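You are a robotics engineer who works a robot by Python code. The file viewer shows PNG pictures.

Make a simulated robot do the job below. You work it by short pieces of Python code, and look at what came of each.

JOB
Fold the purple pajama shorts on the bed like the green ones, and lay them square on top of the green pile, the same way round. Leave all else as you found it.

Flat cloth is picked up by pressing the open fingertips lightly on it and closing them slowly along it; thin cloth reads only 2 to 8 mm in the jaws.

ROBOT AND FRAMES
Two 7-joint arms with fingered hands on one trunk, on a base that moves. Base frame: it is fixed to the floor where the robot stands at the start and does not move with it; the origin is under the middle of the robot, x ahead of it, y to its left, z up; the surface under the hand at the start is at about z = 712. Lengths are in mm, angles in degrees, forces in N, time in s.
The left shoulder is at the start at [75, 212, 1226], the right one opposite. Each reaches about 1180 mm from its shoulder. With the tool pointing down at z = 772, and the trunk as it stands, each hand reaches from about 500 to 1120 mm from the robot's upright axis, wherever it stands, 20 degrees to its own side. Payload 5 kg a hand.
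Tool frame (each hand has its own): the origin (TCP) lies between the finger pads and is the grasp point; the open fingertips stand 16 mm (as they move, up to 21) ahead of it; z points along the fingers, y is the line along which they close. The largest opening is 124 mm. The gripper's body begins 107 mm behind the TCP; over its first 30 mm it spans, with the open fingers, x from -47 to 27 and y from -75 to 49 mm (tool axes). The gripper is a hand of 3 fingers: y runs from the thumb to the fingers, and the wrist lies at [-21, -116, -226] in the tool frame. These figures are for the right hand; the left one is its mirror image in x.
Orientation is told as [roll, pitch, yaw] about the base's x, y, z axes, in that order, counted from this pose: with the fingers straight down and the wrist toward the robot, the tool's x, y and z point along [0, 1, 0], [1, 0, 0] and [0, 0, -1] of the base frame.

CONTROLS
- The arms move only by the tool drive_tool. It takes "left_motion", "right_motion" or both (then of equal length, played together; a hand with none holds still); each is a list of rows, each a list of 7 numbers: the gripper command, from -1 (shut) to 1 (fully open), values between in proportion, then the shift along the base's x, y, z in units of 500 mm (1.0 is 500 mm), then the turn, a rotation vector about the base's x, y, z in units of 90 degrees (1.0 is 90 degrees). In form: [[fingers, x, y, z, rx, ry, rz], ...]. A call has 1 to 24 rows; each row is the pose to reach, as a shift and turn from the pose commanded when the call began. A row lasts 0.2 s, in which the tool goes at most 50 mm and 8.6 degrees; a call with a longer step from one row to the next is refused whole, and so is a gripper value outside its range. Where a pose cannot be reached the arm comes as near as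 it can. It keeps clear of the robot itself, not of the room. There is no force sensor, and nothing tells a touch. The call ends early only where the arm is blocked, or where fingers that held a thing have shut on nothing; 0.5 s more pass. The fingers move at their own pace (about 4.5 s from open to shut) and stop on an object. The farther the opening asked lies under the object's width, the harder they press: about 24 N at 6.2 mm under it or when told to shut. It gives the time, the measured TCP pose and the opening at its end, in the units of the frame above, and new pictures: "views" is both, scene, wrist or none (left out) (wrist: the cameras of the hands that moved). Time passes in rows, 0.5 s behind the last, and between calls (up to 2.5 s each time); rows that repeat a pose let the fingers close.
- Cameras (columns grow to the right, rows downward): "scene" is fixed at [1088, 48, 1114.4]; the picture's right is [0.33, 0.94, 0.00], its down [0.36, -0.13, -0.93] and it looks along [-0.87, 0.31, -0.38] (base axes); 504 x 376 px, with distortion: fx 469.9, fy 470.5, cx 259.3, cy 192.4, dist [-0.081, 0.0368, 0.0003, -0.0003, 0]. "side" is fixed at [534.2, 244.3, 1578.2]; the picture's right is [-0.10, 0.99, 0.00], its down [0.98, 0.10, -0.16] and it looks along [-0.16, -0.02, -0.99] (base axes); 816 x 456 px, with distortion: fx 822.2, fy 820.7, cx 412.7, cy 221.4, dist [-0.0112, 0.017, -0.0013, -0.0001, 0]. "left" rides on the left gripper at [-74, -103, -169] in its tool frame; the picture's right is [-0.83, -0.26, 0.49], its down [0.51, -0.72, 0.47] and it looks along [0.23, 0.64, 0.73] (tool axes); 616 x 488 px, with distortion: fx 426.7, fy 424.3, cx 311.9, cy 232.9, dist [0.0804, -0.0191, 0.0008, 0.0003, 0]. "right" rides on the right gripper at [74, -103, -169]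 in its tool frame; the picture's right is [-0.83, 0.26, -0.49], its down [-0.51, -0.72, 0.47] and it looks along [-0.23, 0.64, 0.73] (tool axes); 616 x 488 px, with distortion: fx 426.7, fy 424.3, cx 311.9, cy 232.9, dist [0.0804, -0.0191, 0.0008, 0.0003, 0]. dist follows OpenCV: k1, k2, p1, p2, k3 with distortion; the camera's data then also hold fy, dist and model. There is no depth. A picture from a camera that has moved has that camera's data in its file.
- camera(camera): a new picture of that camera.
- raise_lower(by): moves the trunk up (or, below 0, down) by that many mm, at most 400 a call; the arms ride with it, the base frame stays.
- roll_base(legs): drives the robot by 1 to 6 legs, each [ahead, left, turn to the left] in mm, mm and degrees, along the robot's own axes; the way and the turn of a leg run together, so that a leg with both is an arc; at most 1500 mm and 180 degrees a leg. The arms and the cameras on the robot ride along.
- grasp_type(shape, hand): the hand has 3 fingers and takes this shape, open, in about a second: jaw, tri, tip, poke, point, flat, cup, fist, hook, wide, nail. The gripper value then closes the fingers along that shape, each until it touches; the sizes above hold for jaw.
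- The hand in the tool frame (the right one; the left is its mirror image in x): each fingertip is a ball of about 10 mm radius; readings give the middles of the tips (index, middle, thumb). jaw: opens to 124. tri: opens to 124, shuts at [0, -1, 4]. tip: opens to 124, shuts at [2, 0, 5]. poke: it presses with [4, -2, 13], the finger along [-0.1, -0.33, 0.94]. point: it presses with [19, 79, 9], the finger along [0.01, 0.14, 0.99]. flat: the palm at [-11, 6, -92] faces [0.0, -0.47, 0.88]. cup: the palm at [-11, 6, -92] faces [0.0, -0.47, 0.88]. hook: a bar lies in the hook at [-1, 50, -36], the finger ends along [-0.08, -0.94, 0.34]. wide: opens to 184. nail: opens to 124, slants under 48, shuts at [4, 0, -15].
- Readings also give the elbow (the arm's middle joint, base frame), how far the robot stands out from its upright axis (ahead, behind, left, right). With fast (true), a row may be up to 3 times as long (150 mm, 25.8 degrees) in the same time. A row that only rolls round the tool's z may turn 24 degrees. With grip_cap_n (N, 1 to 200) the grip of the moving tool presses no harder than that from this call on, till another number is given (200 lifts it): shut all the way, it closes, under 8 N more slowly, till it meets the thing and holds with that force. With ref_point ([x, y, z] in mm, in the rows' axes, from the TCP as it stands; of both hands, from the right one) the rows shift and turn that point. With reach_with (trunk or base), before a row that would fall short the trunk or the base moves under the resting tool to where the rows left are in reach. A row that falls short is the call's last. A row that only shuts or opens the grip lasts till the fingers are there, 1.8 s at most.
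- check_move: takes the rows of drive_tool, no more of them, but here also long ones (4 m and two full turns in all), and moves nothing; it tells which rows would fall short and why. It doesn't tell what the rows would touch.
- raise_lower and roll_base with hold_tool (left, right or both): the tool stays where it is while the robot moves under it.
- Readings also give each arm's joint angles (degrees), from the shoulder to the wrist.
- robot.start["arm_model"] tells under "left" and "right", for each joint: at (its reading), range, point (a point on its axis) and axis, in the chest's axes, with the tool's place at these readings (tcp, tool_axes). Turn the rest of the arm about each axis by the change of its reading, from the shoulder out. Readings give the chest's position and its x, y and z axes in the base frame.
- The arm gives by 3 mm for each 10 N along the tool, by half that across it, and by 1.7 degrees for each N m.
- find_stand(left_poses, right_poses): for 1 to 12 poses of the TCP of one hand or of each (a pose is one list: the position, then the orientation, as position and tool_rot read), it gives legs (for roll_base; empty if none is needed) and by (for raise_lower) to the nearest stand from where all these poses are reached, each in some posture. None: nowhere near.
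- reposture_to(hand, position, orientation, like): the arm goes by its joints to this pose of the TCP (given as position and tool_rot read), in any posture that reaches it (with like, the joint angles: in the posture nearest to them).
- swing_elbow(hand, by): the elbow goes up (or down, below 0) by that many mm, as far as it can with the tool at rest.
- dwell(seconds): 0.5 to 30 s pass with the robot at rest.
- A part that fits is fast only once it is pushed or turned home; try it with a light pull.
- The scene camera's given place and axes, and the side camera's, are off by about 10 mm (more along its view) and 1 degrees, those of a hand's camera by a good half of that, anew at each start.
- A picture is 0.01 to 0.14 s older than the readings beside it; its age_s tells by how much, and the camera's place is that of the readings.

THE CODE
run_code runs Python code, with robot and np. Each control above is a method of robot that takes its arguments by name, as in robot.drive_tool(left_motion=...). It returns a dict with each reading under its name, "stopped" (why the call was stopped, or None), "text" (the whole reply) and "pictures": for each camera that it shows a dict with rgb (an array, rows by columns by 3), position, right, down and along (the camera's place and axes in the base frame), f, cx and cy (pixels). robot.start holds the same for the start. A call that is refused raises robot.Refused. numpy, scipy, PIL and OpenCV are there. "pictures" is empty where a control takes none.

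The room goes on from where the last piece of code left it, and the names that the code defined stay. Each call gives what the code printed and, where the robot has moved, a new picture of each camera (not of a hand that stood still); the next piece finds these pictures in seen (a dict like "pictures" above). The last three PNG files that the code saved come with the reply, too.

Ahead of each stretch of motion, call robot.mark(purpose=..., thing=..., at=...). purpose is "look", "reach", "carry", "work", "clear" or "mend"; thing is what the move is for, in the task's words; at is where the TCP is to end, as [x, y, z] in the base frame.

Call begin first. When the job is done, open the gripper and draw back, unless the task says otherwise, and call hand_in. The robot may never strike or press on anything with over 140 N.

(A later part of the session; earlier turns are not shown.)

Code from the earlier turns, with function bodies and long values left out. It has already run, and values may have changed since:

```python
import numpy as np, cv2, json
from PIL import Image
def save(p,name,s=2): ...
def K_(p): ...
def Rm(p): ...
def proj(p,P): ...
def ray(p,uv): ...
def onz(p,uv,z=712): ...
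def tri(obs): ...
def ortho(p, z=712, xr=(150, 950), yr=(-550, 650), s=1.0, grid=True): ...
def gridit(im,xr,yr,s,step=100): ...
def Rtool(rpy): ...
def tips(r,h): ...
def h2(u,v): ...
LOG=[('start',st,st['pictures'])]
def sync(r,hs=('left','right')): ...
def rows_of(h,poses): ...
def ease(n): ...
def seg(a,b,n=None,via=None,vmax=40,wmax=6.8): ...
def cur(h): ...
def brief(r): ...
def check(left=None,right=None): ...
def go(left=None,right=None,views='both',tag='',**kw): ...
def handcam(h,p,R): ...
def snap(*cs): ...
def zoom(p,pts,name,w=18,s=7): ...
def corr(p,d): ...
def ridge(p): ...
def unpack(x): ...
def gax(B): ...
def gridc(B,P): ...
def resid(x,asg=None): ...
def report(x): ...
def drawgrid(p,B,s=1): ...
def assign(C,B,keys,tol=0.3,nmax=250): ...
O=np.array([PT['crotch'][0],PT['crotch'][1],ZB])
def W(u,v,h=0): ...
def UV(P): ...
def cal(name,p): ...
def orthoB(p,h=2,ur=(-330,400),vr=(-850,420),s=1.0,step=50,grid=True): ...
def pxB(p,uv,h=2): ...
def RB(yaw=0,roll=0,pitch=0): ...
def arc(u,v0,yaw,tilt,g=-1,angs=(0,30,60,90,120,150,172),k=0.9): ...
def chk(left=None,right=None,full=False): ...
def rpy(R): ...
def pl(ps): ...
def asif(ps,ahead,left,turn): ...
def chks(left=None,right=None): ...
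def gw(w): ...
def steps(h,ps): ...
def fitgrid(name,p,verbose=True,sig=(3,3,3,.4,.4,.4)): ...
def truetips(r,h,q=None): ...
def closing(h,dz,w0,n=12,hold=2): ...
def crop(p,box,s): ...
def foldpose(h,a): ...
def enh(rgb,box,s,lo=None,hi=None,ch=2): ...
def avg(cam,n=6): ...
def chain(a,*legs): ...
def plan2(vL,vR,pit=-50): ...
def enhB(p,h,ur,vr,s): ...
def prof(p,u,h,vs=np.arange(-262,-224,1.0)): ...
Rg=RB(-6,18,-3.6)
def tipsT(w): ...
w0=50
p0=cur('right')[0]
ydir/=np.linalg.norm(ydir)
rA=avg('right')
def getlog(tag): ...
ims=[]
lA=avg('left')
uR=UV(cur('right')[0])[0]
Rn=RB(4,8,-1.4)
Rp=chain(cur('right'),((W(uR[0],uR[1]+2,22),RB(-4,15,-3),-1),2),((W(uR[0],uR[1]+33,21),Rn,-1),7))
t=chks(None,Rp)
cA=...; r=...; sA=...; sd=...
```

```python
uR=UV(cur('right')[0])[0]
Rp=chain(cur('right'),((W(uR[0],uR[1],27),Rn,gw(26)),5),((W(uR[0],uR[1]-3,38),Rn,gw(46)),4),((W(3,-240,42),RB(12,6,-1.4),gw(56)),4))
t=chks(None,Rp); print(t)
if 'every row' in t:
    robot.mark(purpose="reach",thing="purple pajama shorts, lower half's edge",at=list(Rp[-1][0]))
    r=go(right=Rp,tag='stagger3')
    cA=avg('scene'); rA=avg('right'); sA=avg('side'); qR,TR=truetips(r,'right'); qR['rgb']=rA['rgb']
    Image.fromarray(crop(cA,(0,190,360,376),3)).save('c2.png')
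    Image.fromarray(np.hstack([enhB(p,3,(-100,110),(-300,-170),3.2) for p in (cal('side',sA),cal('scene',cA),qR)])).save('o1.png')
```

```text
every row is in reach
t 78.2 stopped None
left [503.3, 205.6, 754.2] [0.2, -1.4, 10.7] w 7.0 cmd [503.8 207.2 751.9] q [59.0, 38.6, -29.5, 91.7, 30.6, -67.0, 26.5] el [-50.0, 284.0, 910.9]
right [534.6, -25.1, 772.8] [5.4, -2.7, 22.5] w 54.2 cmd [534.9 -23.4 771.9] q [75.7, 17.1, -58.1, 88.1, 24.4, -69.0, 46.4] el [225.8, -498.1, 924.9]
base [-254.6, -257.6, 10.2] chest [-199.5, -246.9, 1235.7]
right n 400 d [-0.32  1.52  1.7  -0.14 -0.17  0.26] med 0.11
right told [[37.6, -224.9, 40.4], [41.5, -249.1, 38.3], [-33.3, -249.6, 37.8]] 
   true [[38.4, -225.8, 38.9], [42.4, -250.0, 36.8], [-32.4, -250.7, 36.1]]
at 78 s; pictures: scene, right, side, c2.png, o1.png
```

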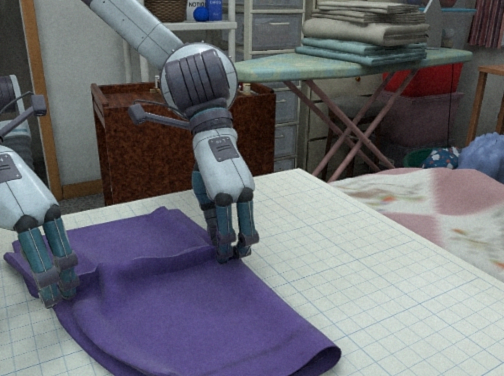

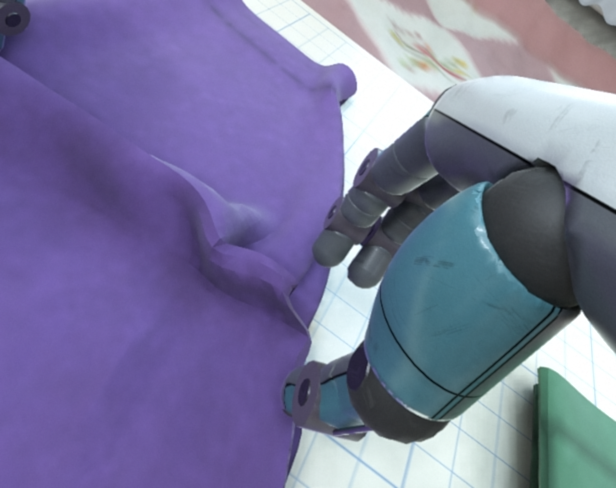

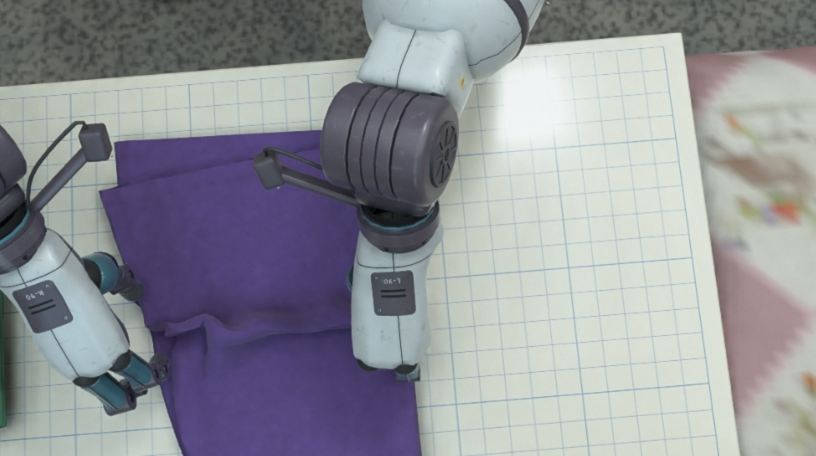

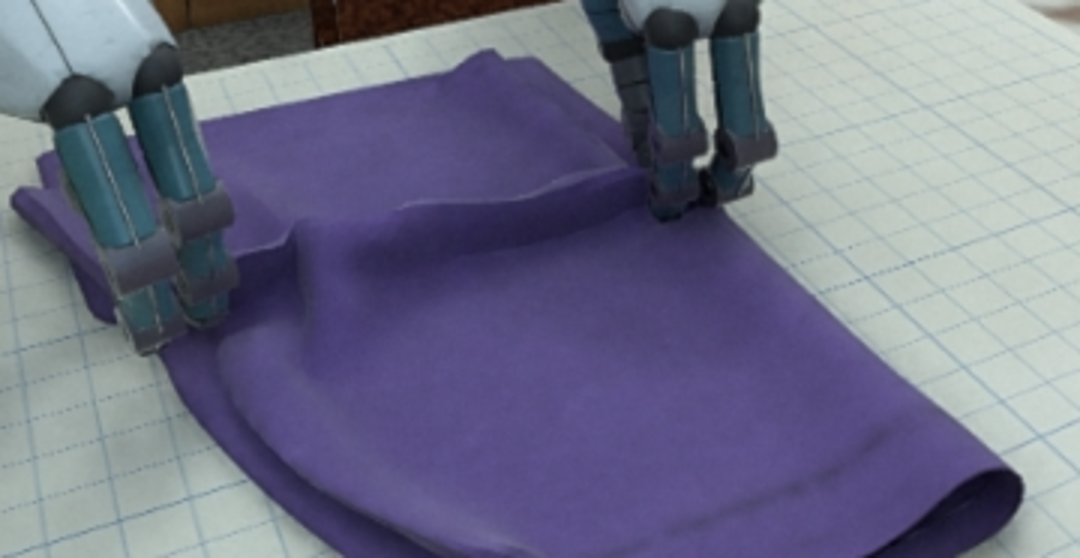

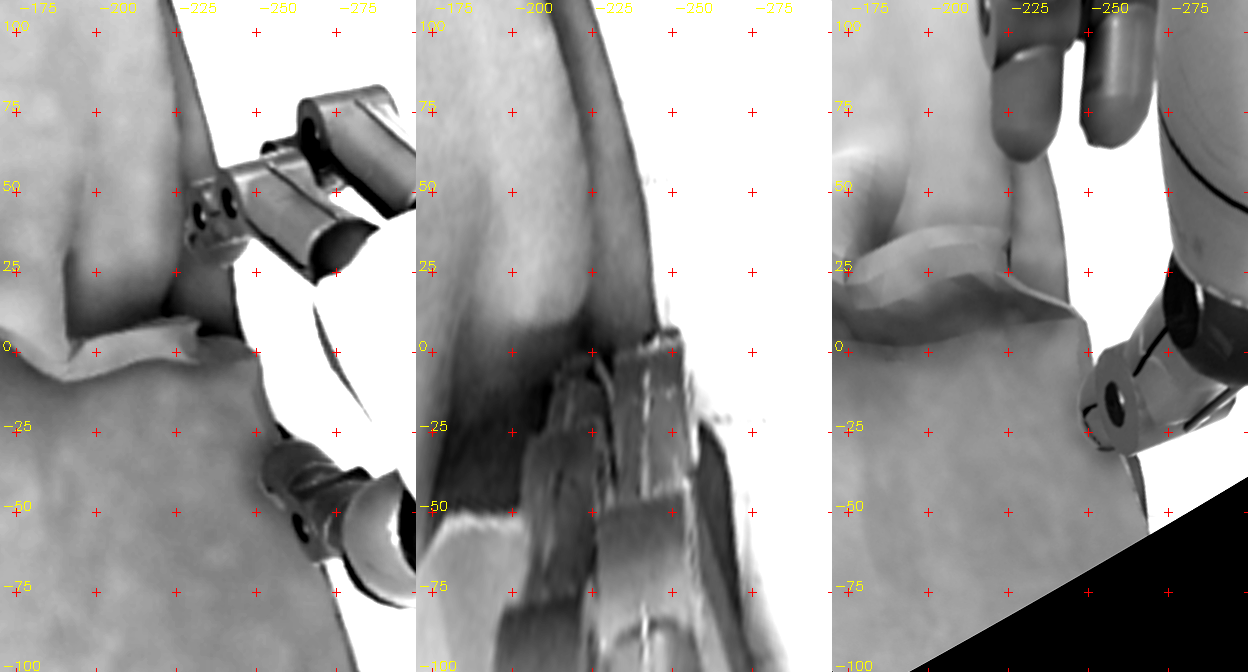

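```python
g=gw(54); Ra=RB(0,0,-1.4); Rb=RB(-8,0,-1.4)
a=(W(-95,-231,16.5),Ra,g)
Rp=seg(cur('right'),a,n=7,via=W(-95,-232,62))+chain(a,((W(-132,-214,16.5),Rb,g),6),((W(-132,-214,34),Rb,g),2))
Rp+=seg(Rp[-1],(W(12,-222,52),RB(0,12,-2.5),gw(52)),n=7,via=W(-100,-216,70))
print(steps('right',Rp),len(Rp)); t=chks(None,Rp); print(t)
if 'every row' in t:
    robot.mark(purpose="mend",thing="purple pajama shorts, upper leg",at=list(W(-132,-214,16.5)))
    r=go(right=Rp,tag='register')
    cA=avg('scene'); rA=avg('right'); sA=avg('side'); qR,TR=truetips(r,'right'); qR['rgb']=rA['rgb']
    Image.fromarray(crop(cA,(0,190,360,376),3)).save('c2.png')
    Image.fromarray(np.hstack([enhB(p,3,(-100,110),(-300,-170),3.2) for p in (cal('side',sA),cal('scene',cA),qR)])).save('o1.png')
```

```text
(np.float64(29.1), np.float64(2.5)) 22
every row is in reach
t 83.2 stopped None
left [503.2, 205.6, 754.3] [0.2, -1.4, 10.7] w 7.0 cmd [503.8 207.2 751.9] q [59.0, 38.5, -29.5, 91.7, 30.6, -66.9, 26.5] el [-50.0, 284.0, 910.9]
right [540.1, -6.2, 784.0] [12.1, -2.5, 10.4] w 53.5 cmd [540.3  -4.1 781.9] q [73.7, 13.9, -54.6, 87.6, 18.8, -71.9, 58.2] el [215.9, -475.0, 910.9]
base [-254.6, -257.7, 10.2] chest [-199.8, -247.0, 1235.7]
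right n 400 d [ 0.12  0.25  1.36  0.04 -0.11  0.23] med 0.15
right told [[47.5, -214.7, 52.6], [47.7, -239.2, 47.4], [-25.1, -222.3, 49.8]] 
   true [[48.3, -215.5, 51.6], [48.5, -240.0, 46.5], [-24.3, -223.2, 48.8]]
at 83 s; pictures: scene, right, side, c2.png, o1.png
```

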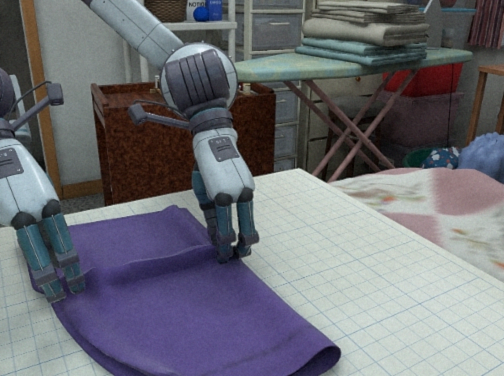

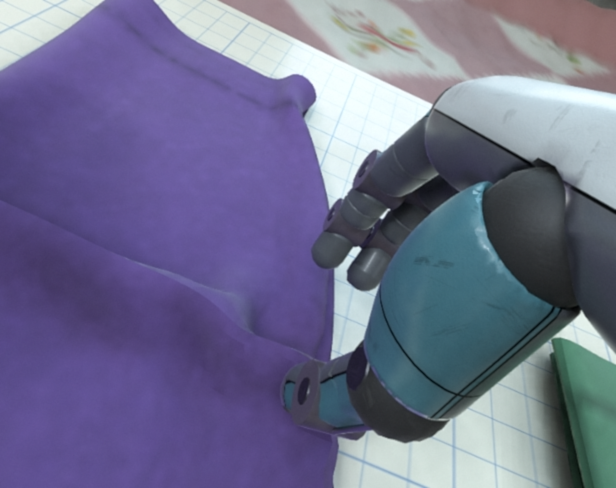

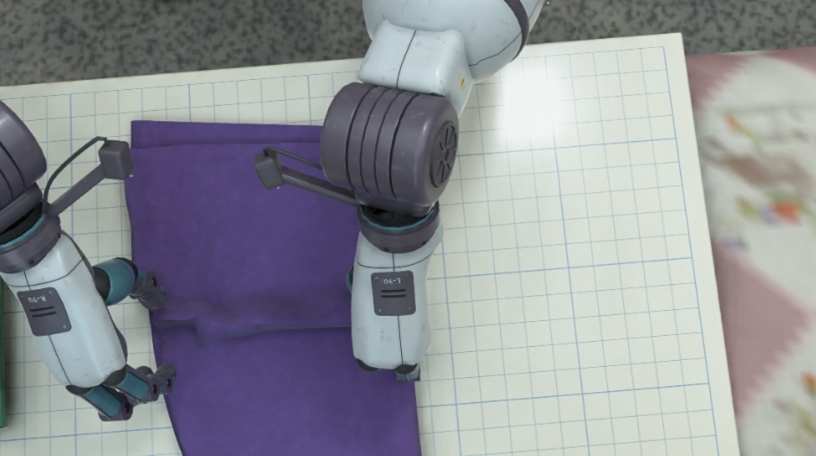

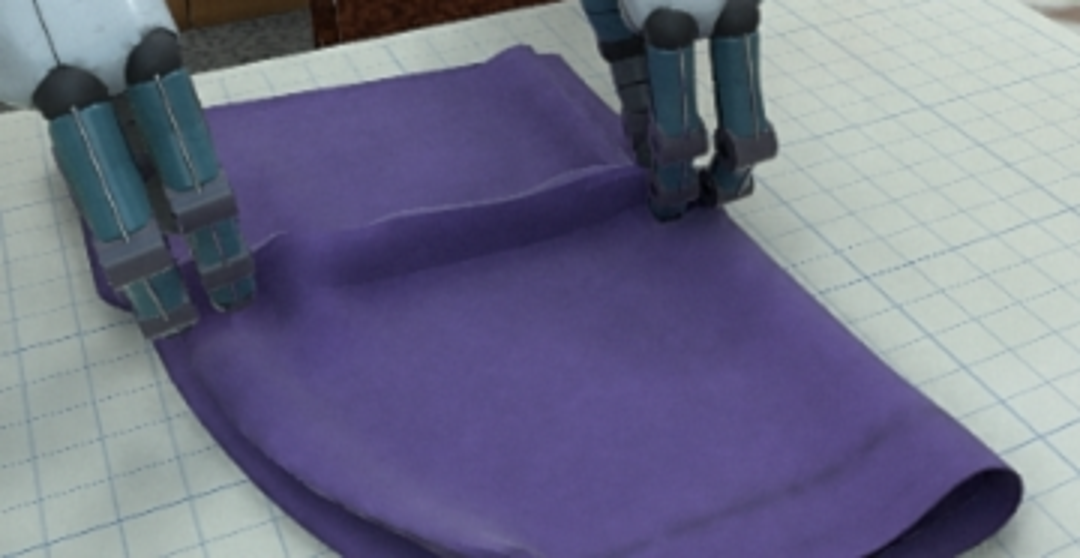

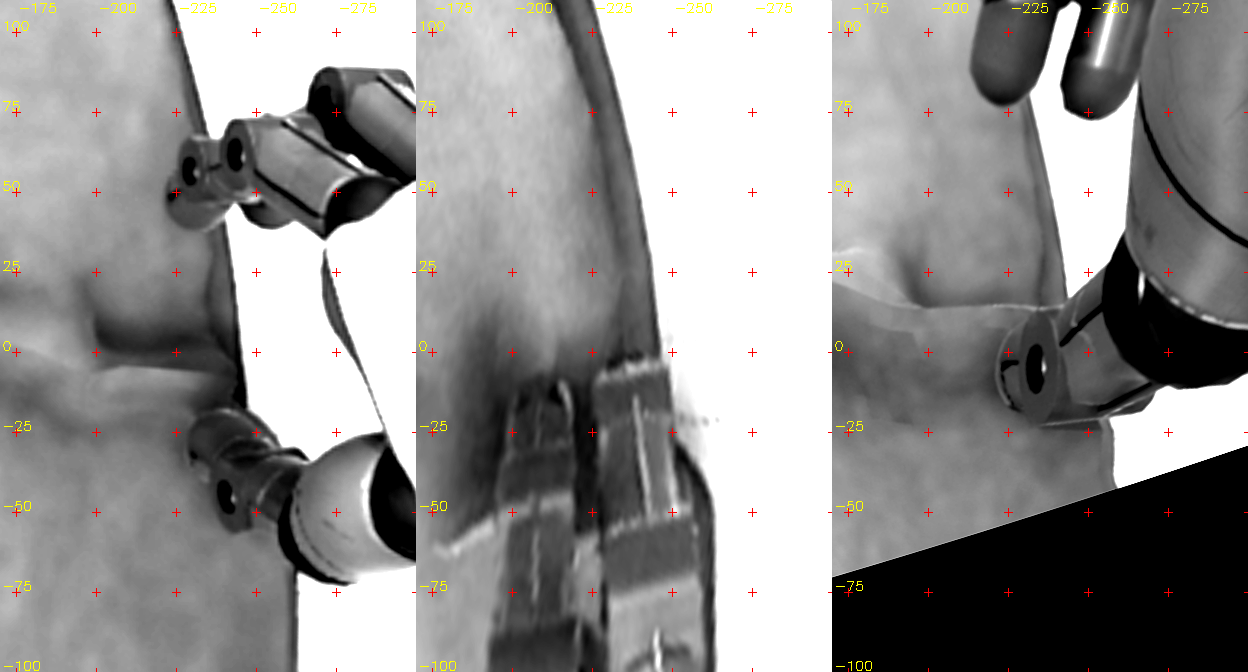

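```python
ims=[]
for tg in ('smooth1','close2','stagger3','register'):
    p=getlog(tg)['pictures']; sc_=cal('scene',p['scene'])
    ims.append(orthoB(sc_,h=3,ur=(-240,300),vr=(-320,50),s=1.0,step=50))
ims2=[]
for tg in ('down2','close2','stagger3','register'):
    q=fitgrid('right',getlog(tg)['pictures']['right'])
    ims2.append(orthoB(q,h=3,ur=(-60,330),vr=(-320,50),s=1.0,step=50))
Image.fromarray(np.vstack([np.hstack(ims),np.hstack(ims2)])).save('o1.png')
Image.fromarray(enhB(cal('side',sA),3,(-240,140),(-320,40),2.5)).save('o2.png')
```

```text
right n 196 d [ 0.51  0.88  2.71 -0.19 -0.42  0.04] med 0.13
right n 400 d [ 0.58  1.07  1.41 -0.28 -0.18  0.12] med 0.09
right n 400 d [-0.28  1.52  1.68 -0.14 -0.16  0.26] med 0.11
right n 400 d [ 0.17  0.35  1.38  0.02 -0.1   0.23] med 0.17
at 83 s; pictures: o1.png, o2.png
```

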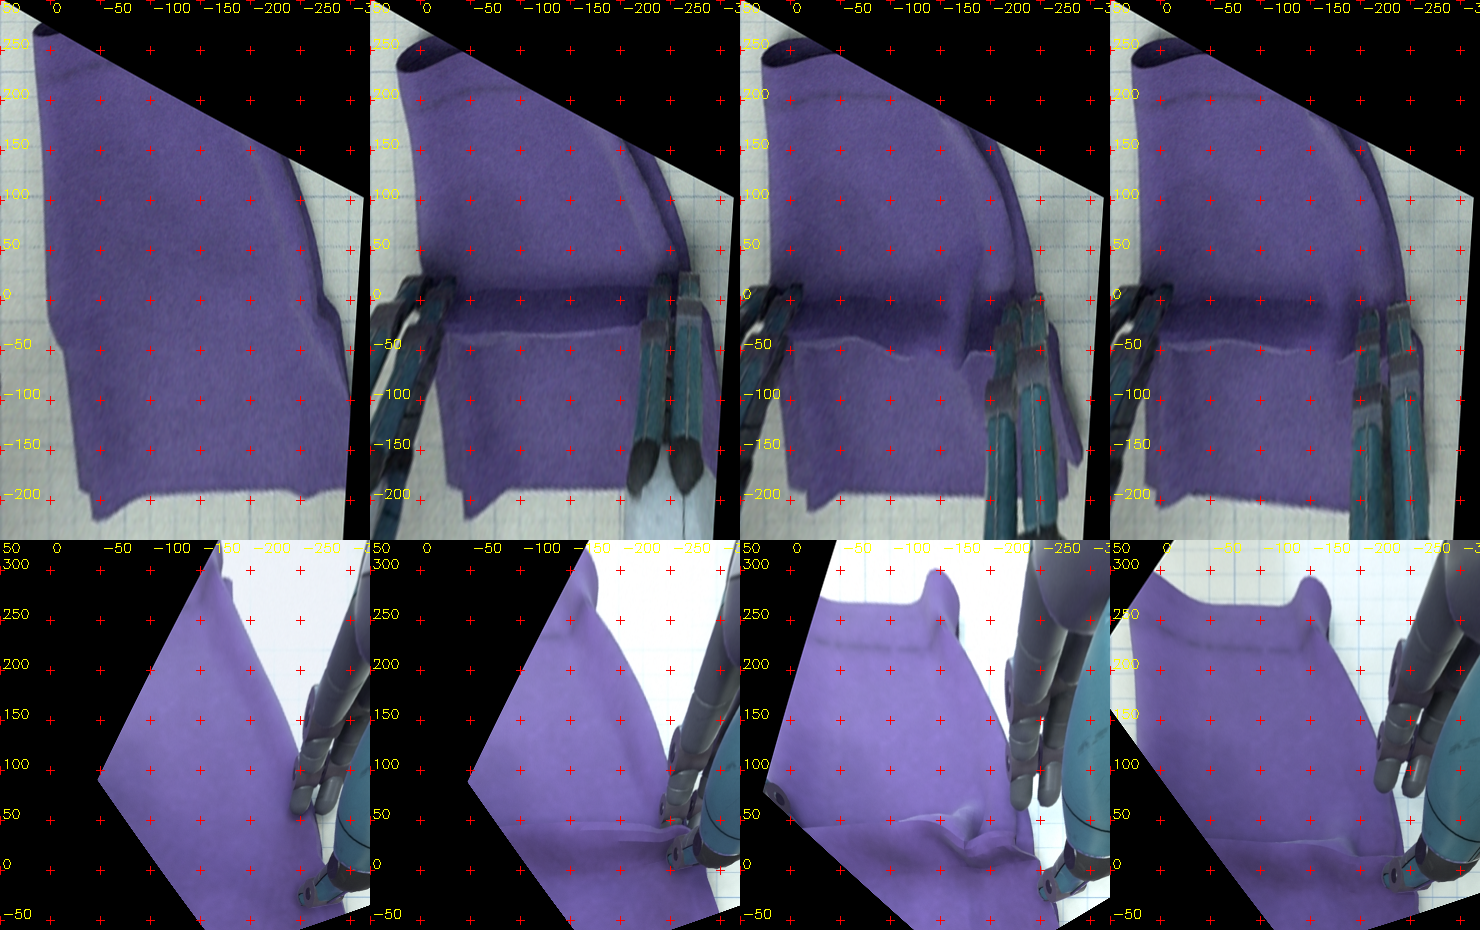

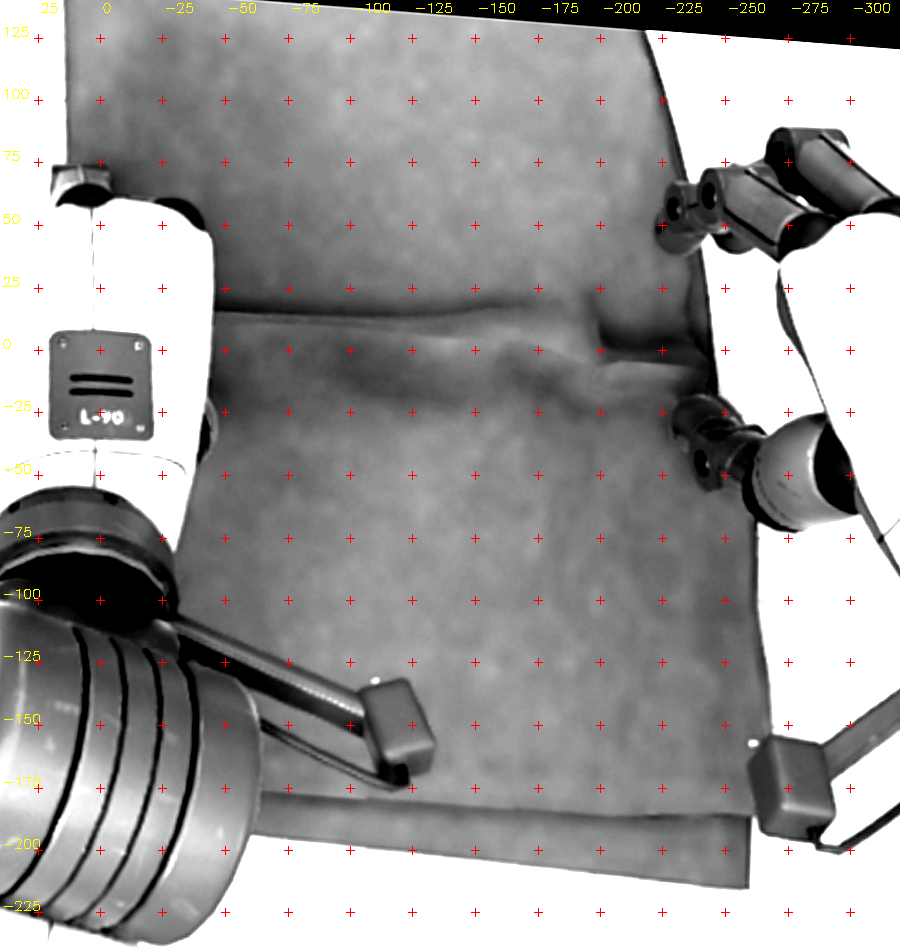

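```python
p,Rc,_=cur('right'); offR=(UV(TR)-UV(p+np.array(r['right_fingertips'])@Rc.T)).mean(0); print('off',offR.round(1))
sc=cal('scene',cA); sd=cal('side',sA)
vs=np.arange(-248,-222,1.0); print(vs)
for u in (28,38,48): print(u,prof(qR,u,2,vs).tolist()); print(u,prof(sc,u,2,vs).tolist())
w0=51
def Rspan(span): return RB(0,12,-min(6,np.degrees(np.arctan(2.8/span))))
Rg=Rspan(w0+20)
mid=W(*(np.array([38,-237.3,8.6])-offR)); pT=mid-Rg@tipsT(w0)[1]
print((UV(pT+tipsT(w0)@Rg.T)+offR).round(1),UV(pT))
gR=(pT,Rg,gw(w0))
Rp=chain(cur('right'),((pT+W(0,-3,14)-O,Rg,gw(w0)),2),((pT+W(0,-2,6)-O,Rg,gw(w0)),1),((pT+W(0,0,3)-O,Rg,gw(w0)),1),(gR,1))
t=chks(None,Rp); print(t)
if 'every row' in t:
    robot.mark(purpose="reach",thing="purple pajama shorts, cross-fold line",at=list(pT))
    r=go(right=Rp,tag='down4'); print(r['right_fingertips'])
    qR,TR=truetips(r,'right'); cA=avg('scene'); rA=avg('right')
    Image.fromarray(np.hstack([crop(cA,(0,230,130,376),5),crop(rA,(250,200,432,446),3)[:730]])).save('c1.png')
```

```text
off [ 0.2 -2.9  1.1]
[-248. -247. -246. -245. -244. -243. -242. -241. -240. -239. -238. -237.
 -236. -235. -234. -233. -232. -231. -230. -229. -228. -227. -226. -225.
 -224. -223.]
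28 [204, 209, 216, 217, 215, 148, 79, 74, 71, 68, 66, 62, 60, 67, 72, 74, 74, 75, 74, 74, 74, 74, 74, 73, 74, 75]
28 [144, 152, 151, 141, 121, 70, 58, 59, 60, 58, 57, 56, 53, 52, 53, 55, 56, 60, 62, 62, 62, 62, 60, 62, 62, 63]
38 [207, 213, 219, 217, 212, 209, 191, 108, 68, 69, 68, 67, 69, 74, 76, 76, 76, 77, 77, 76, 76, 75, 75, 75, 75, 76]
38 [150, 156, 154, 152, 151, 143, 114, 68, 57, 59, 59, 58, 56, 53, 53, 51, 52, 54, 56, 58, 61, 60, 60, 62, 64, 65]
48 [194, 203, 207, 209, 208, 203, 200, 196, 167, 97, 76, 73, 70, 68, 71, 76, 77, 76, 75, 74, 75, 76, 78, 78, 78, 80]
48 [153, 159, 162, 163, 159, 157, 157, 144, 103, 66, 61, 61, 58, 55, 53, 52, 52, 50, 49, 51, 54, 57, 58, 59, 60, 61]
[[  38.  -212.9   14.1]
 [  38.  -237.3    8.6]
 [ -33.3 -221.4   10.9]] [[   2.14187425 -219.52847933   14.2954626 ]]
every row is in reach
t 84.8 stopped None
left [503.1, 205.5, 754.4] [0.2, -1.4, 10.7] w 7.0 cmd [503.8 207.2 751.9] q [59.0, 38.5, -29.5, 91.7, 30.6, -66.9, 26.5] el [-50.0, 284.0, 910.9]
right [530.4, -5.7, 748.8] [12.1, -2.3, 10.4] w 51.2 cmd [530.2  -3.5 744.2] q [71.2, 13.7, -55.1, 86.5, 16.8, -69.5, 58.7] el [201.9, -475.1, 894.8]
base [-254.5, -257.6, 10.2] chest [-200.2, -247.2, 1235.6]
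[[8.5, 35.1, 5.1], [-16.3, 36.1, 5.0], [0.0, -36.1, 3.8]]
right n 400 d [ 0.73  0.61  0.99 -0.16  0.02  0.21] med 0.11
right told [[37.2, -212.6, 17.1], [38.2, -236.9, 12.0], [-34.0, -220.7, 13.7]] 
   true [[38.1, -213.3, 16.6], [39.2, -237.6, 11.6], [-33.1, -221.7, 13.1]]
at 85 s; pictures: scene, right, side, c1.png
```

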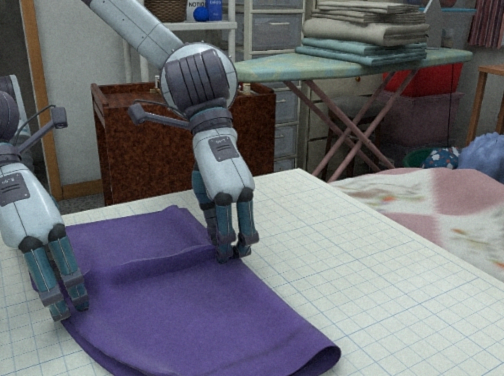

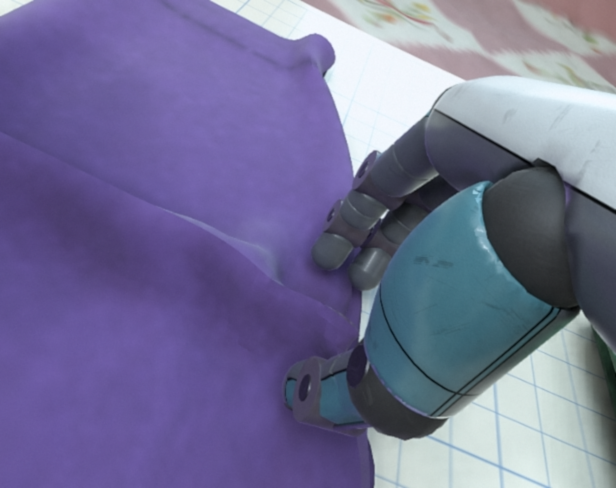

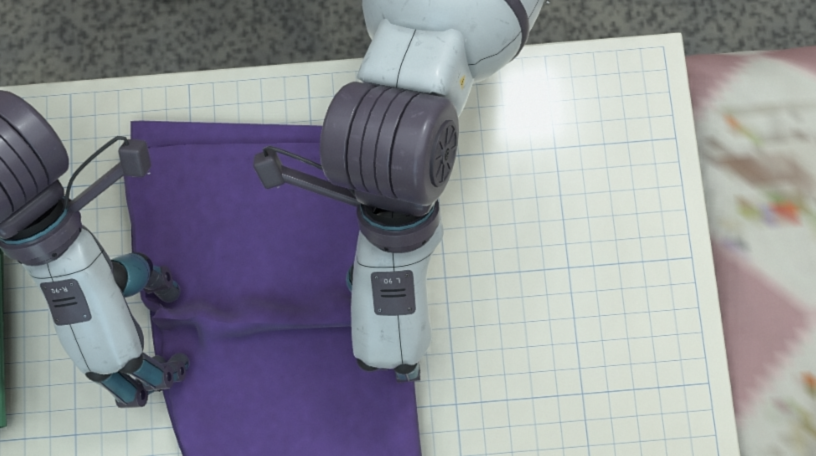

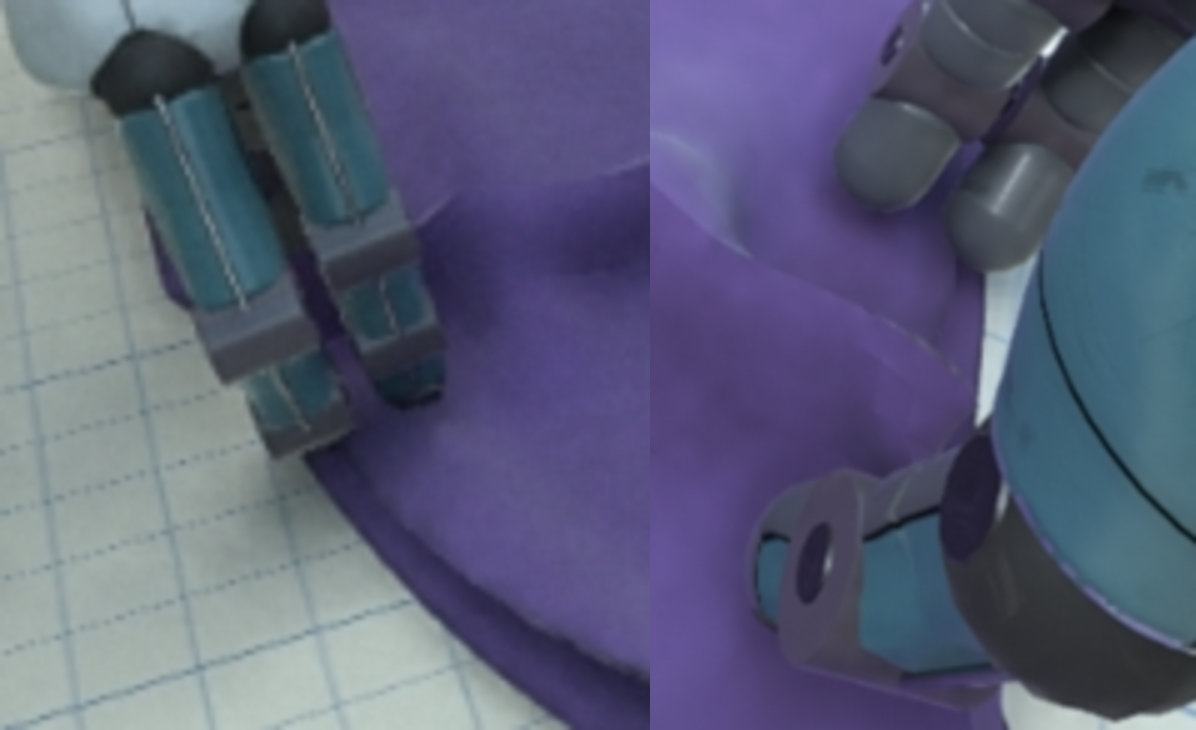

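```python
th=pT+Rg@tipsT(w0)[2]
Rp=[]
for w in np.linspace(w0,0,15)[1:]:
    we=max(w,5); Rw=Rspan(we+20)
    Rp.append((th-Rw@tipsT(we)[2]+[0,0,-0.8*(w0-we)/46],Rw,gw(w)))
Rp+= [Rp[-1]]*2
robot.mark(purpose="reach",thing="purple pajama shorts, cross-fold line",at=list(Rp[-1][0]))
r=go(right=Rp,tag='close4'); print(r['right_fingertips'])
qR,TR=truetips(r,'right'); cA=avg('scene'); rA=avg('right'); sA=avg('side')
Image.fromarray(np.hstack([crop(cA,(0,230,130,376),5),crop(rA,(250,200,432,446),3)[:730]])).save('c1.png')
Image.fromarray(enhB(cal('side',sA),3,(-240,140),(-320,40),2.5)).save('o2.png')
```

```text
t 88.5 stopped None
left [503.1, 205.7, 754.3] [0.2, -1.4, 10.7] w 7.0 cmd [503.8 207.2 751.9] q [59.0, 38.6, -29.5, 91.8, 30.6, -67.0, 26.5] el [-50.0, 285.2, 911.1]
right [507.7, -9.5, 746.2] [12.0, -6.0, 9.6] w 9.2 cmd [507.3  -7.8 743.3] q [68.6, 15.3, -56.5, 91.7, 11.1, -69.7, 62.6] el [187.1, -491.0, 880.9]
base [-254.6, -257.6, 10.2] chest [-199.9, -246.9, 1235.3]
[[8.4, 14.6, 4.8], [-16.3, 15.2, 4.4], [1.6, -6.1, 0.9]]
right n 400 d [ 1.26  0.6   0.93 -0.18  0.07  0.18] med 0.12
right told [[-6.1, -212.3, 14.9], [-5.5, -236.6, 10.2], [-27.1, -219.4, 15.1]] 
   true [[-5.1, -213.4, 14.6], [-4.4, -237.6, 10.0], [-26.0, -220.5, 14.8]]
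at 89 s; pictures: scene, right, side, c1.png, o2.png
```

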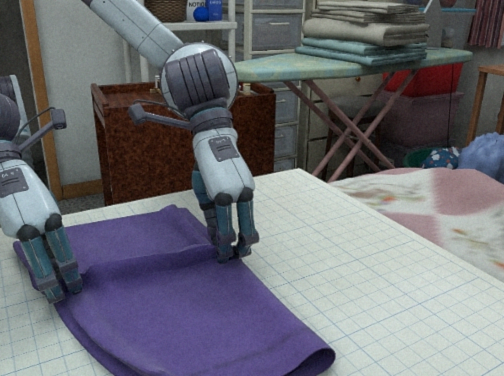

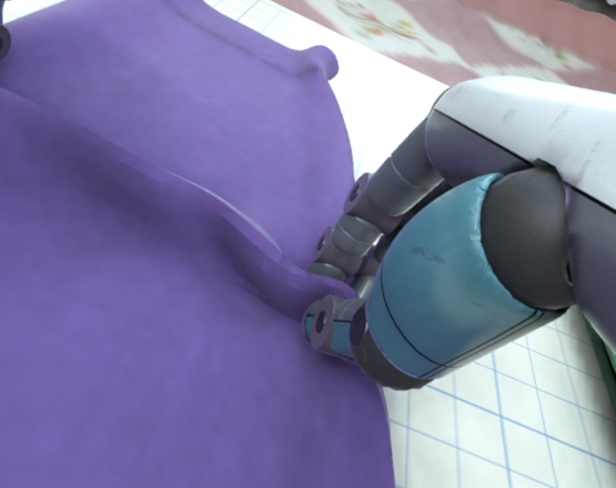

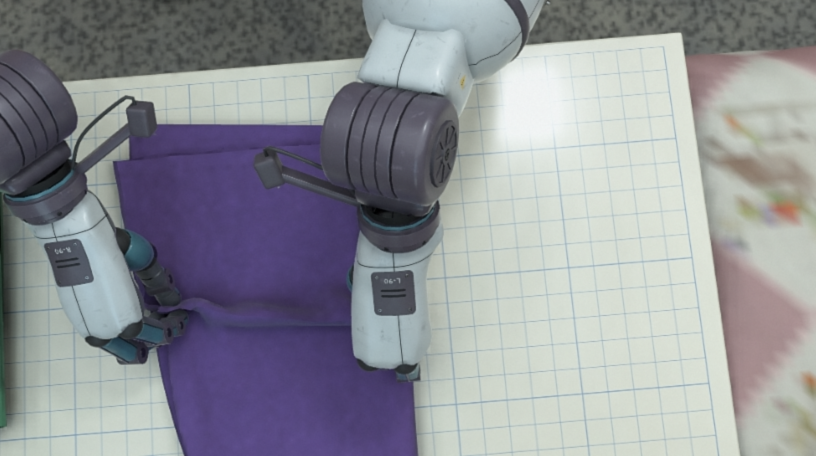

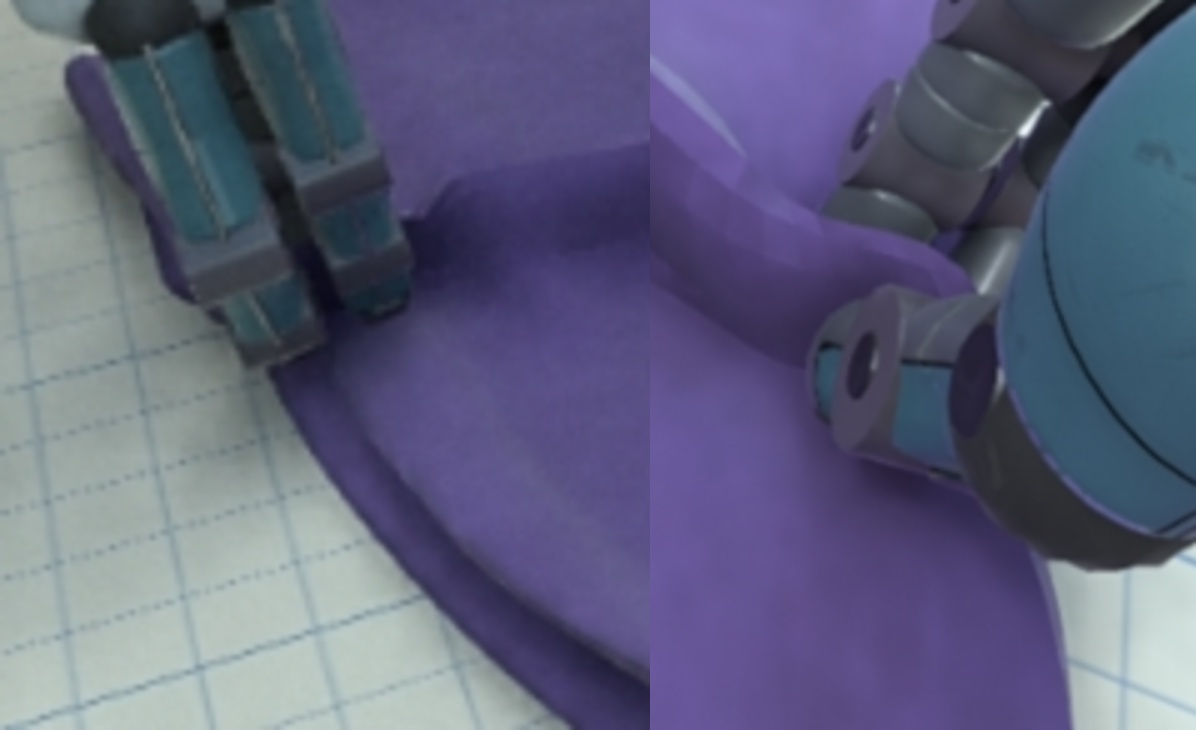

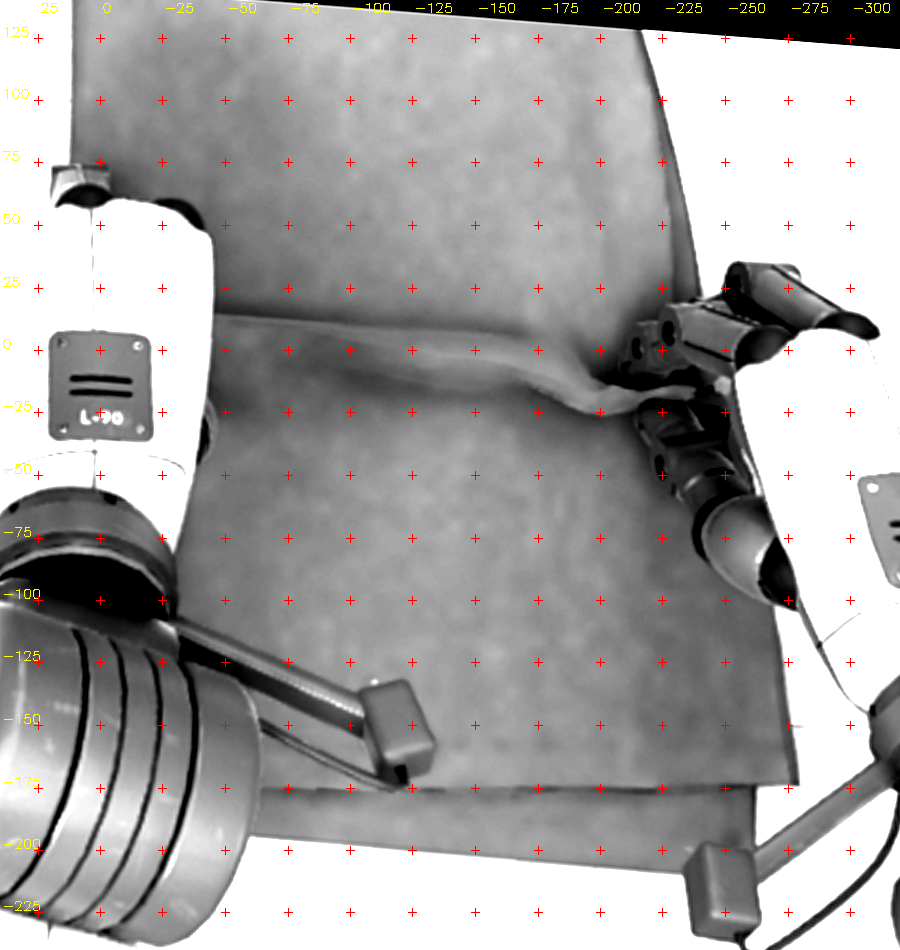

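```python
uR=UV(cur('right')[0])[0]; uL=UV(cur('left')[0])[0]; print(uL,uR,np.linalg.norm(uL-uR))
Lp=seg(cur('left'),(W(8,uL[1],95),RB(0,0,-1.4),-1),n=8); Rp=seg(cur('right'),(W(0,uL[1]-217,92),RB(0,4,-2),-1),n=8)
t=chks(Lp,Rp); print(t)
if 'every row' in t:
    robot.mark(purpose="work",thing="fold the purple pajama shorts crosswise",at=list(Rp[-1][0]))
    r=go(Lp,Rp,tag='lift2a')
    cA=avg('scene'); Image.fromarray(crop(cA,(0,150,360,376),3)).save('c2.png')
```

```text
[15.6 -7.6 22. ] [ -21.10883092 -219.51022167   13.40956706] 215.23771940236145
every row is in reach
t 90.5 stopped None
left [495.6, 204.1, 826.3] [0.2, -1.4, 10.7] w 7.0 cmd [496.4 205.8 824.9] q [62.0, 40.8, -28.3, 97.3, 33.5, -73.9, 27.5] el [-43.0, 300.9, 933.9]
right [528.9, -10.6, 822.5] [4.2, -2.1, 10.6] w 8.8 cmd [529.   -8.8 821.9] q [77.1, 12.5, -56.1, 90.1, 17.2, -82.5, 56.4] el [232.9, -459.0, 930.0]
base [-254.6, -257.6, 10.2] chest [-199.7, -246.9, 1235.5]
at 91 s; pictures: scene, right, left, side, c2.png
```

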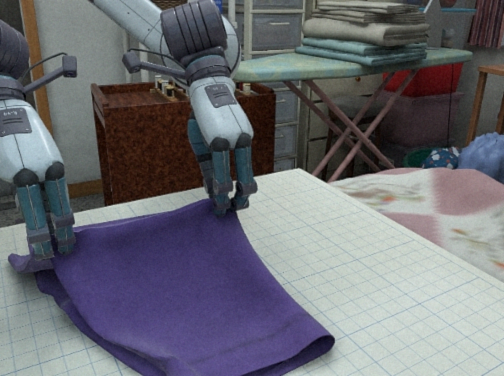

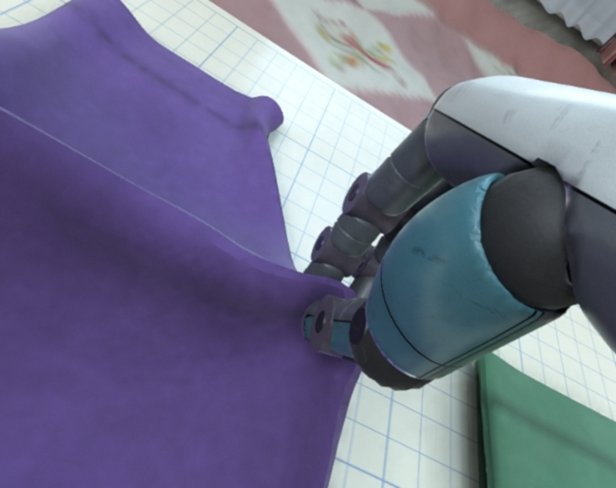

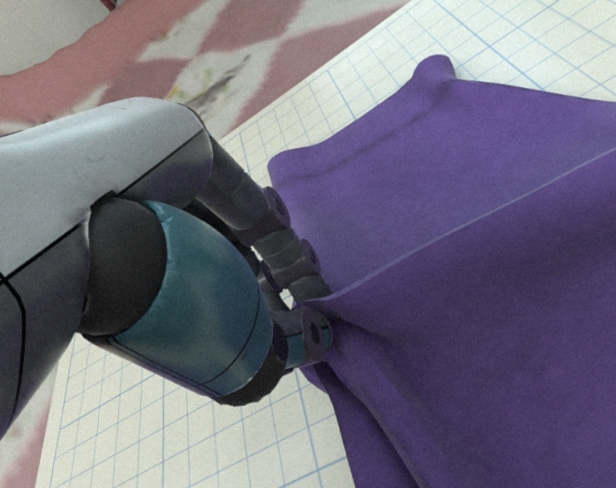

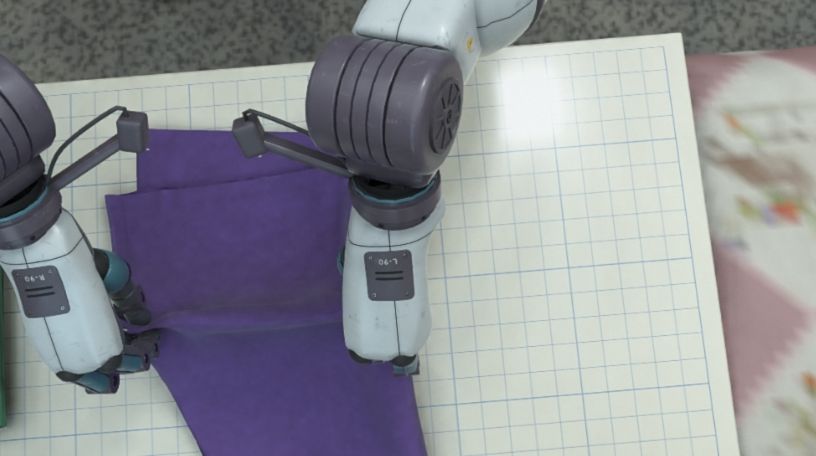

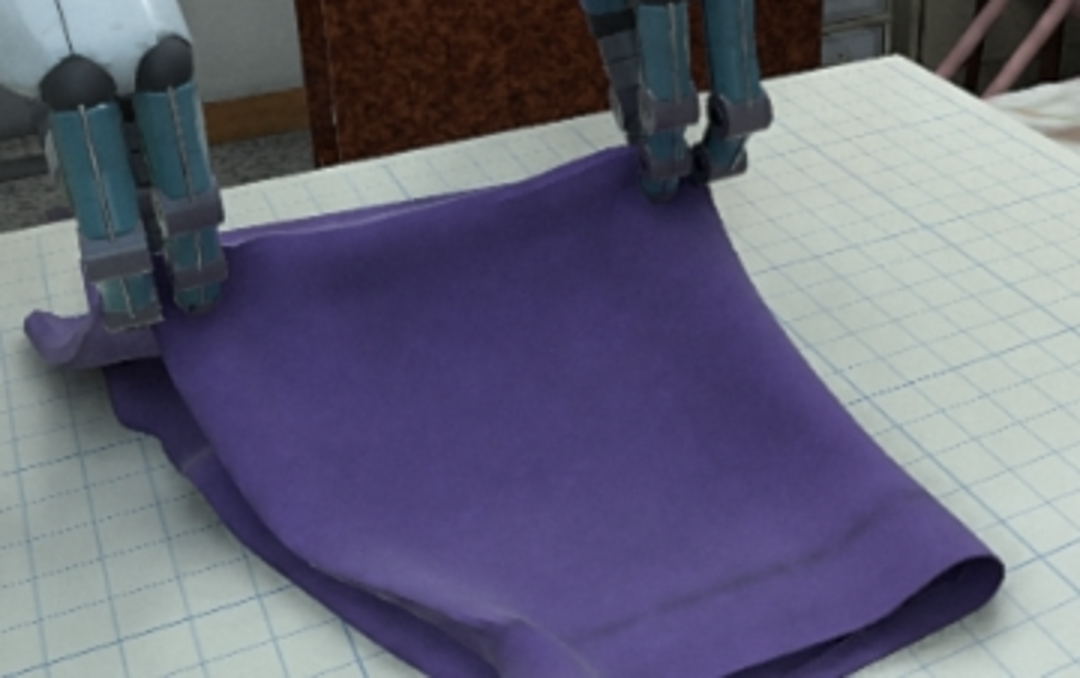

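```python
sA=avg('side'); rA=avg('right'); lA=avg('left'); qR=fitgrid('right',rA); qL=fitgrid('left',lA); sc=cal('scene',cA); sd=cal('side',sA)
Image.fromarray(np.hstack([orthoB(p,h=3,ur=(-240,280),vr=(-310,50),s=1.3,step=50) for p in (sc,qL,qR)])).save('o1.png')
Image.fromarray(enh(cA['rgb'],(0,220,200,376),5)).save('e1.png')
ims2=[]
for tg in ('down4','close4'):
    p=getlog(tg)['pictures']; ims2.append(orthoB(fitgrid('right',p['right']),h=3,ur=(-60,300),vr=(-290,-60),s=2,step=25))
Image.fromarray(np.hstack(ims2)).save('o2.png')
```

```text
right n 400 d [ 0.14  1.19  1.82 -0.19 -0.25  0.11] med 0.14
left n 400 d [-5.35  1.68  1.29 -0.12 -0.25  0.05] med 0.15
right n 400 d [ 0.69  0.58  0.97 -0.13  0.03  0.24] med 0.11
right n 400 d [ 1.28  0.58  0.93 -0.17  0.08  0.18] med 0.12
at 91 s; pictures: o1.png, e1.png, o2.png
```

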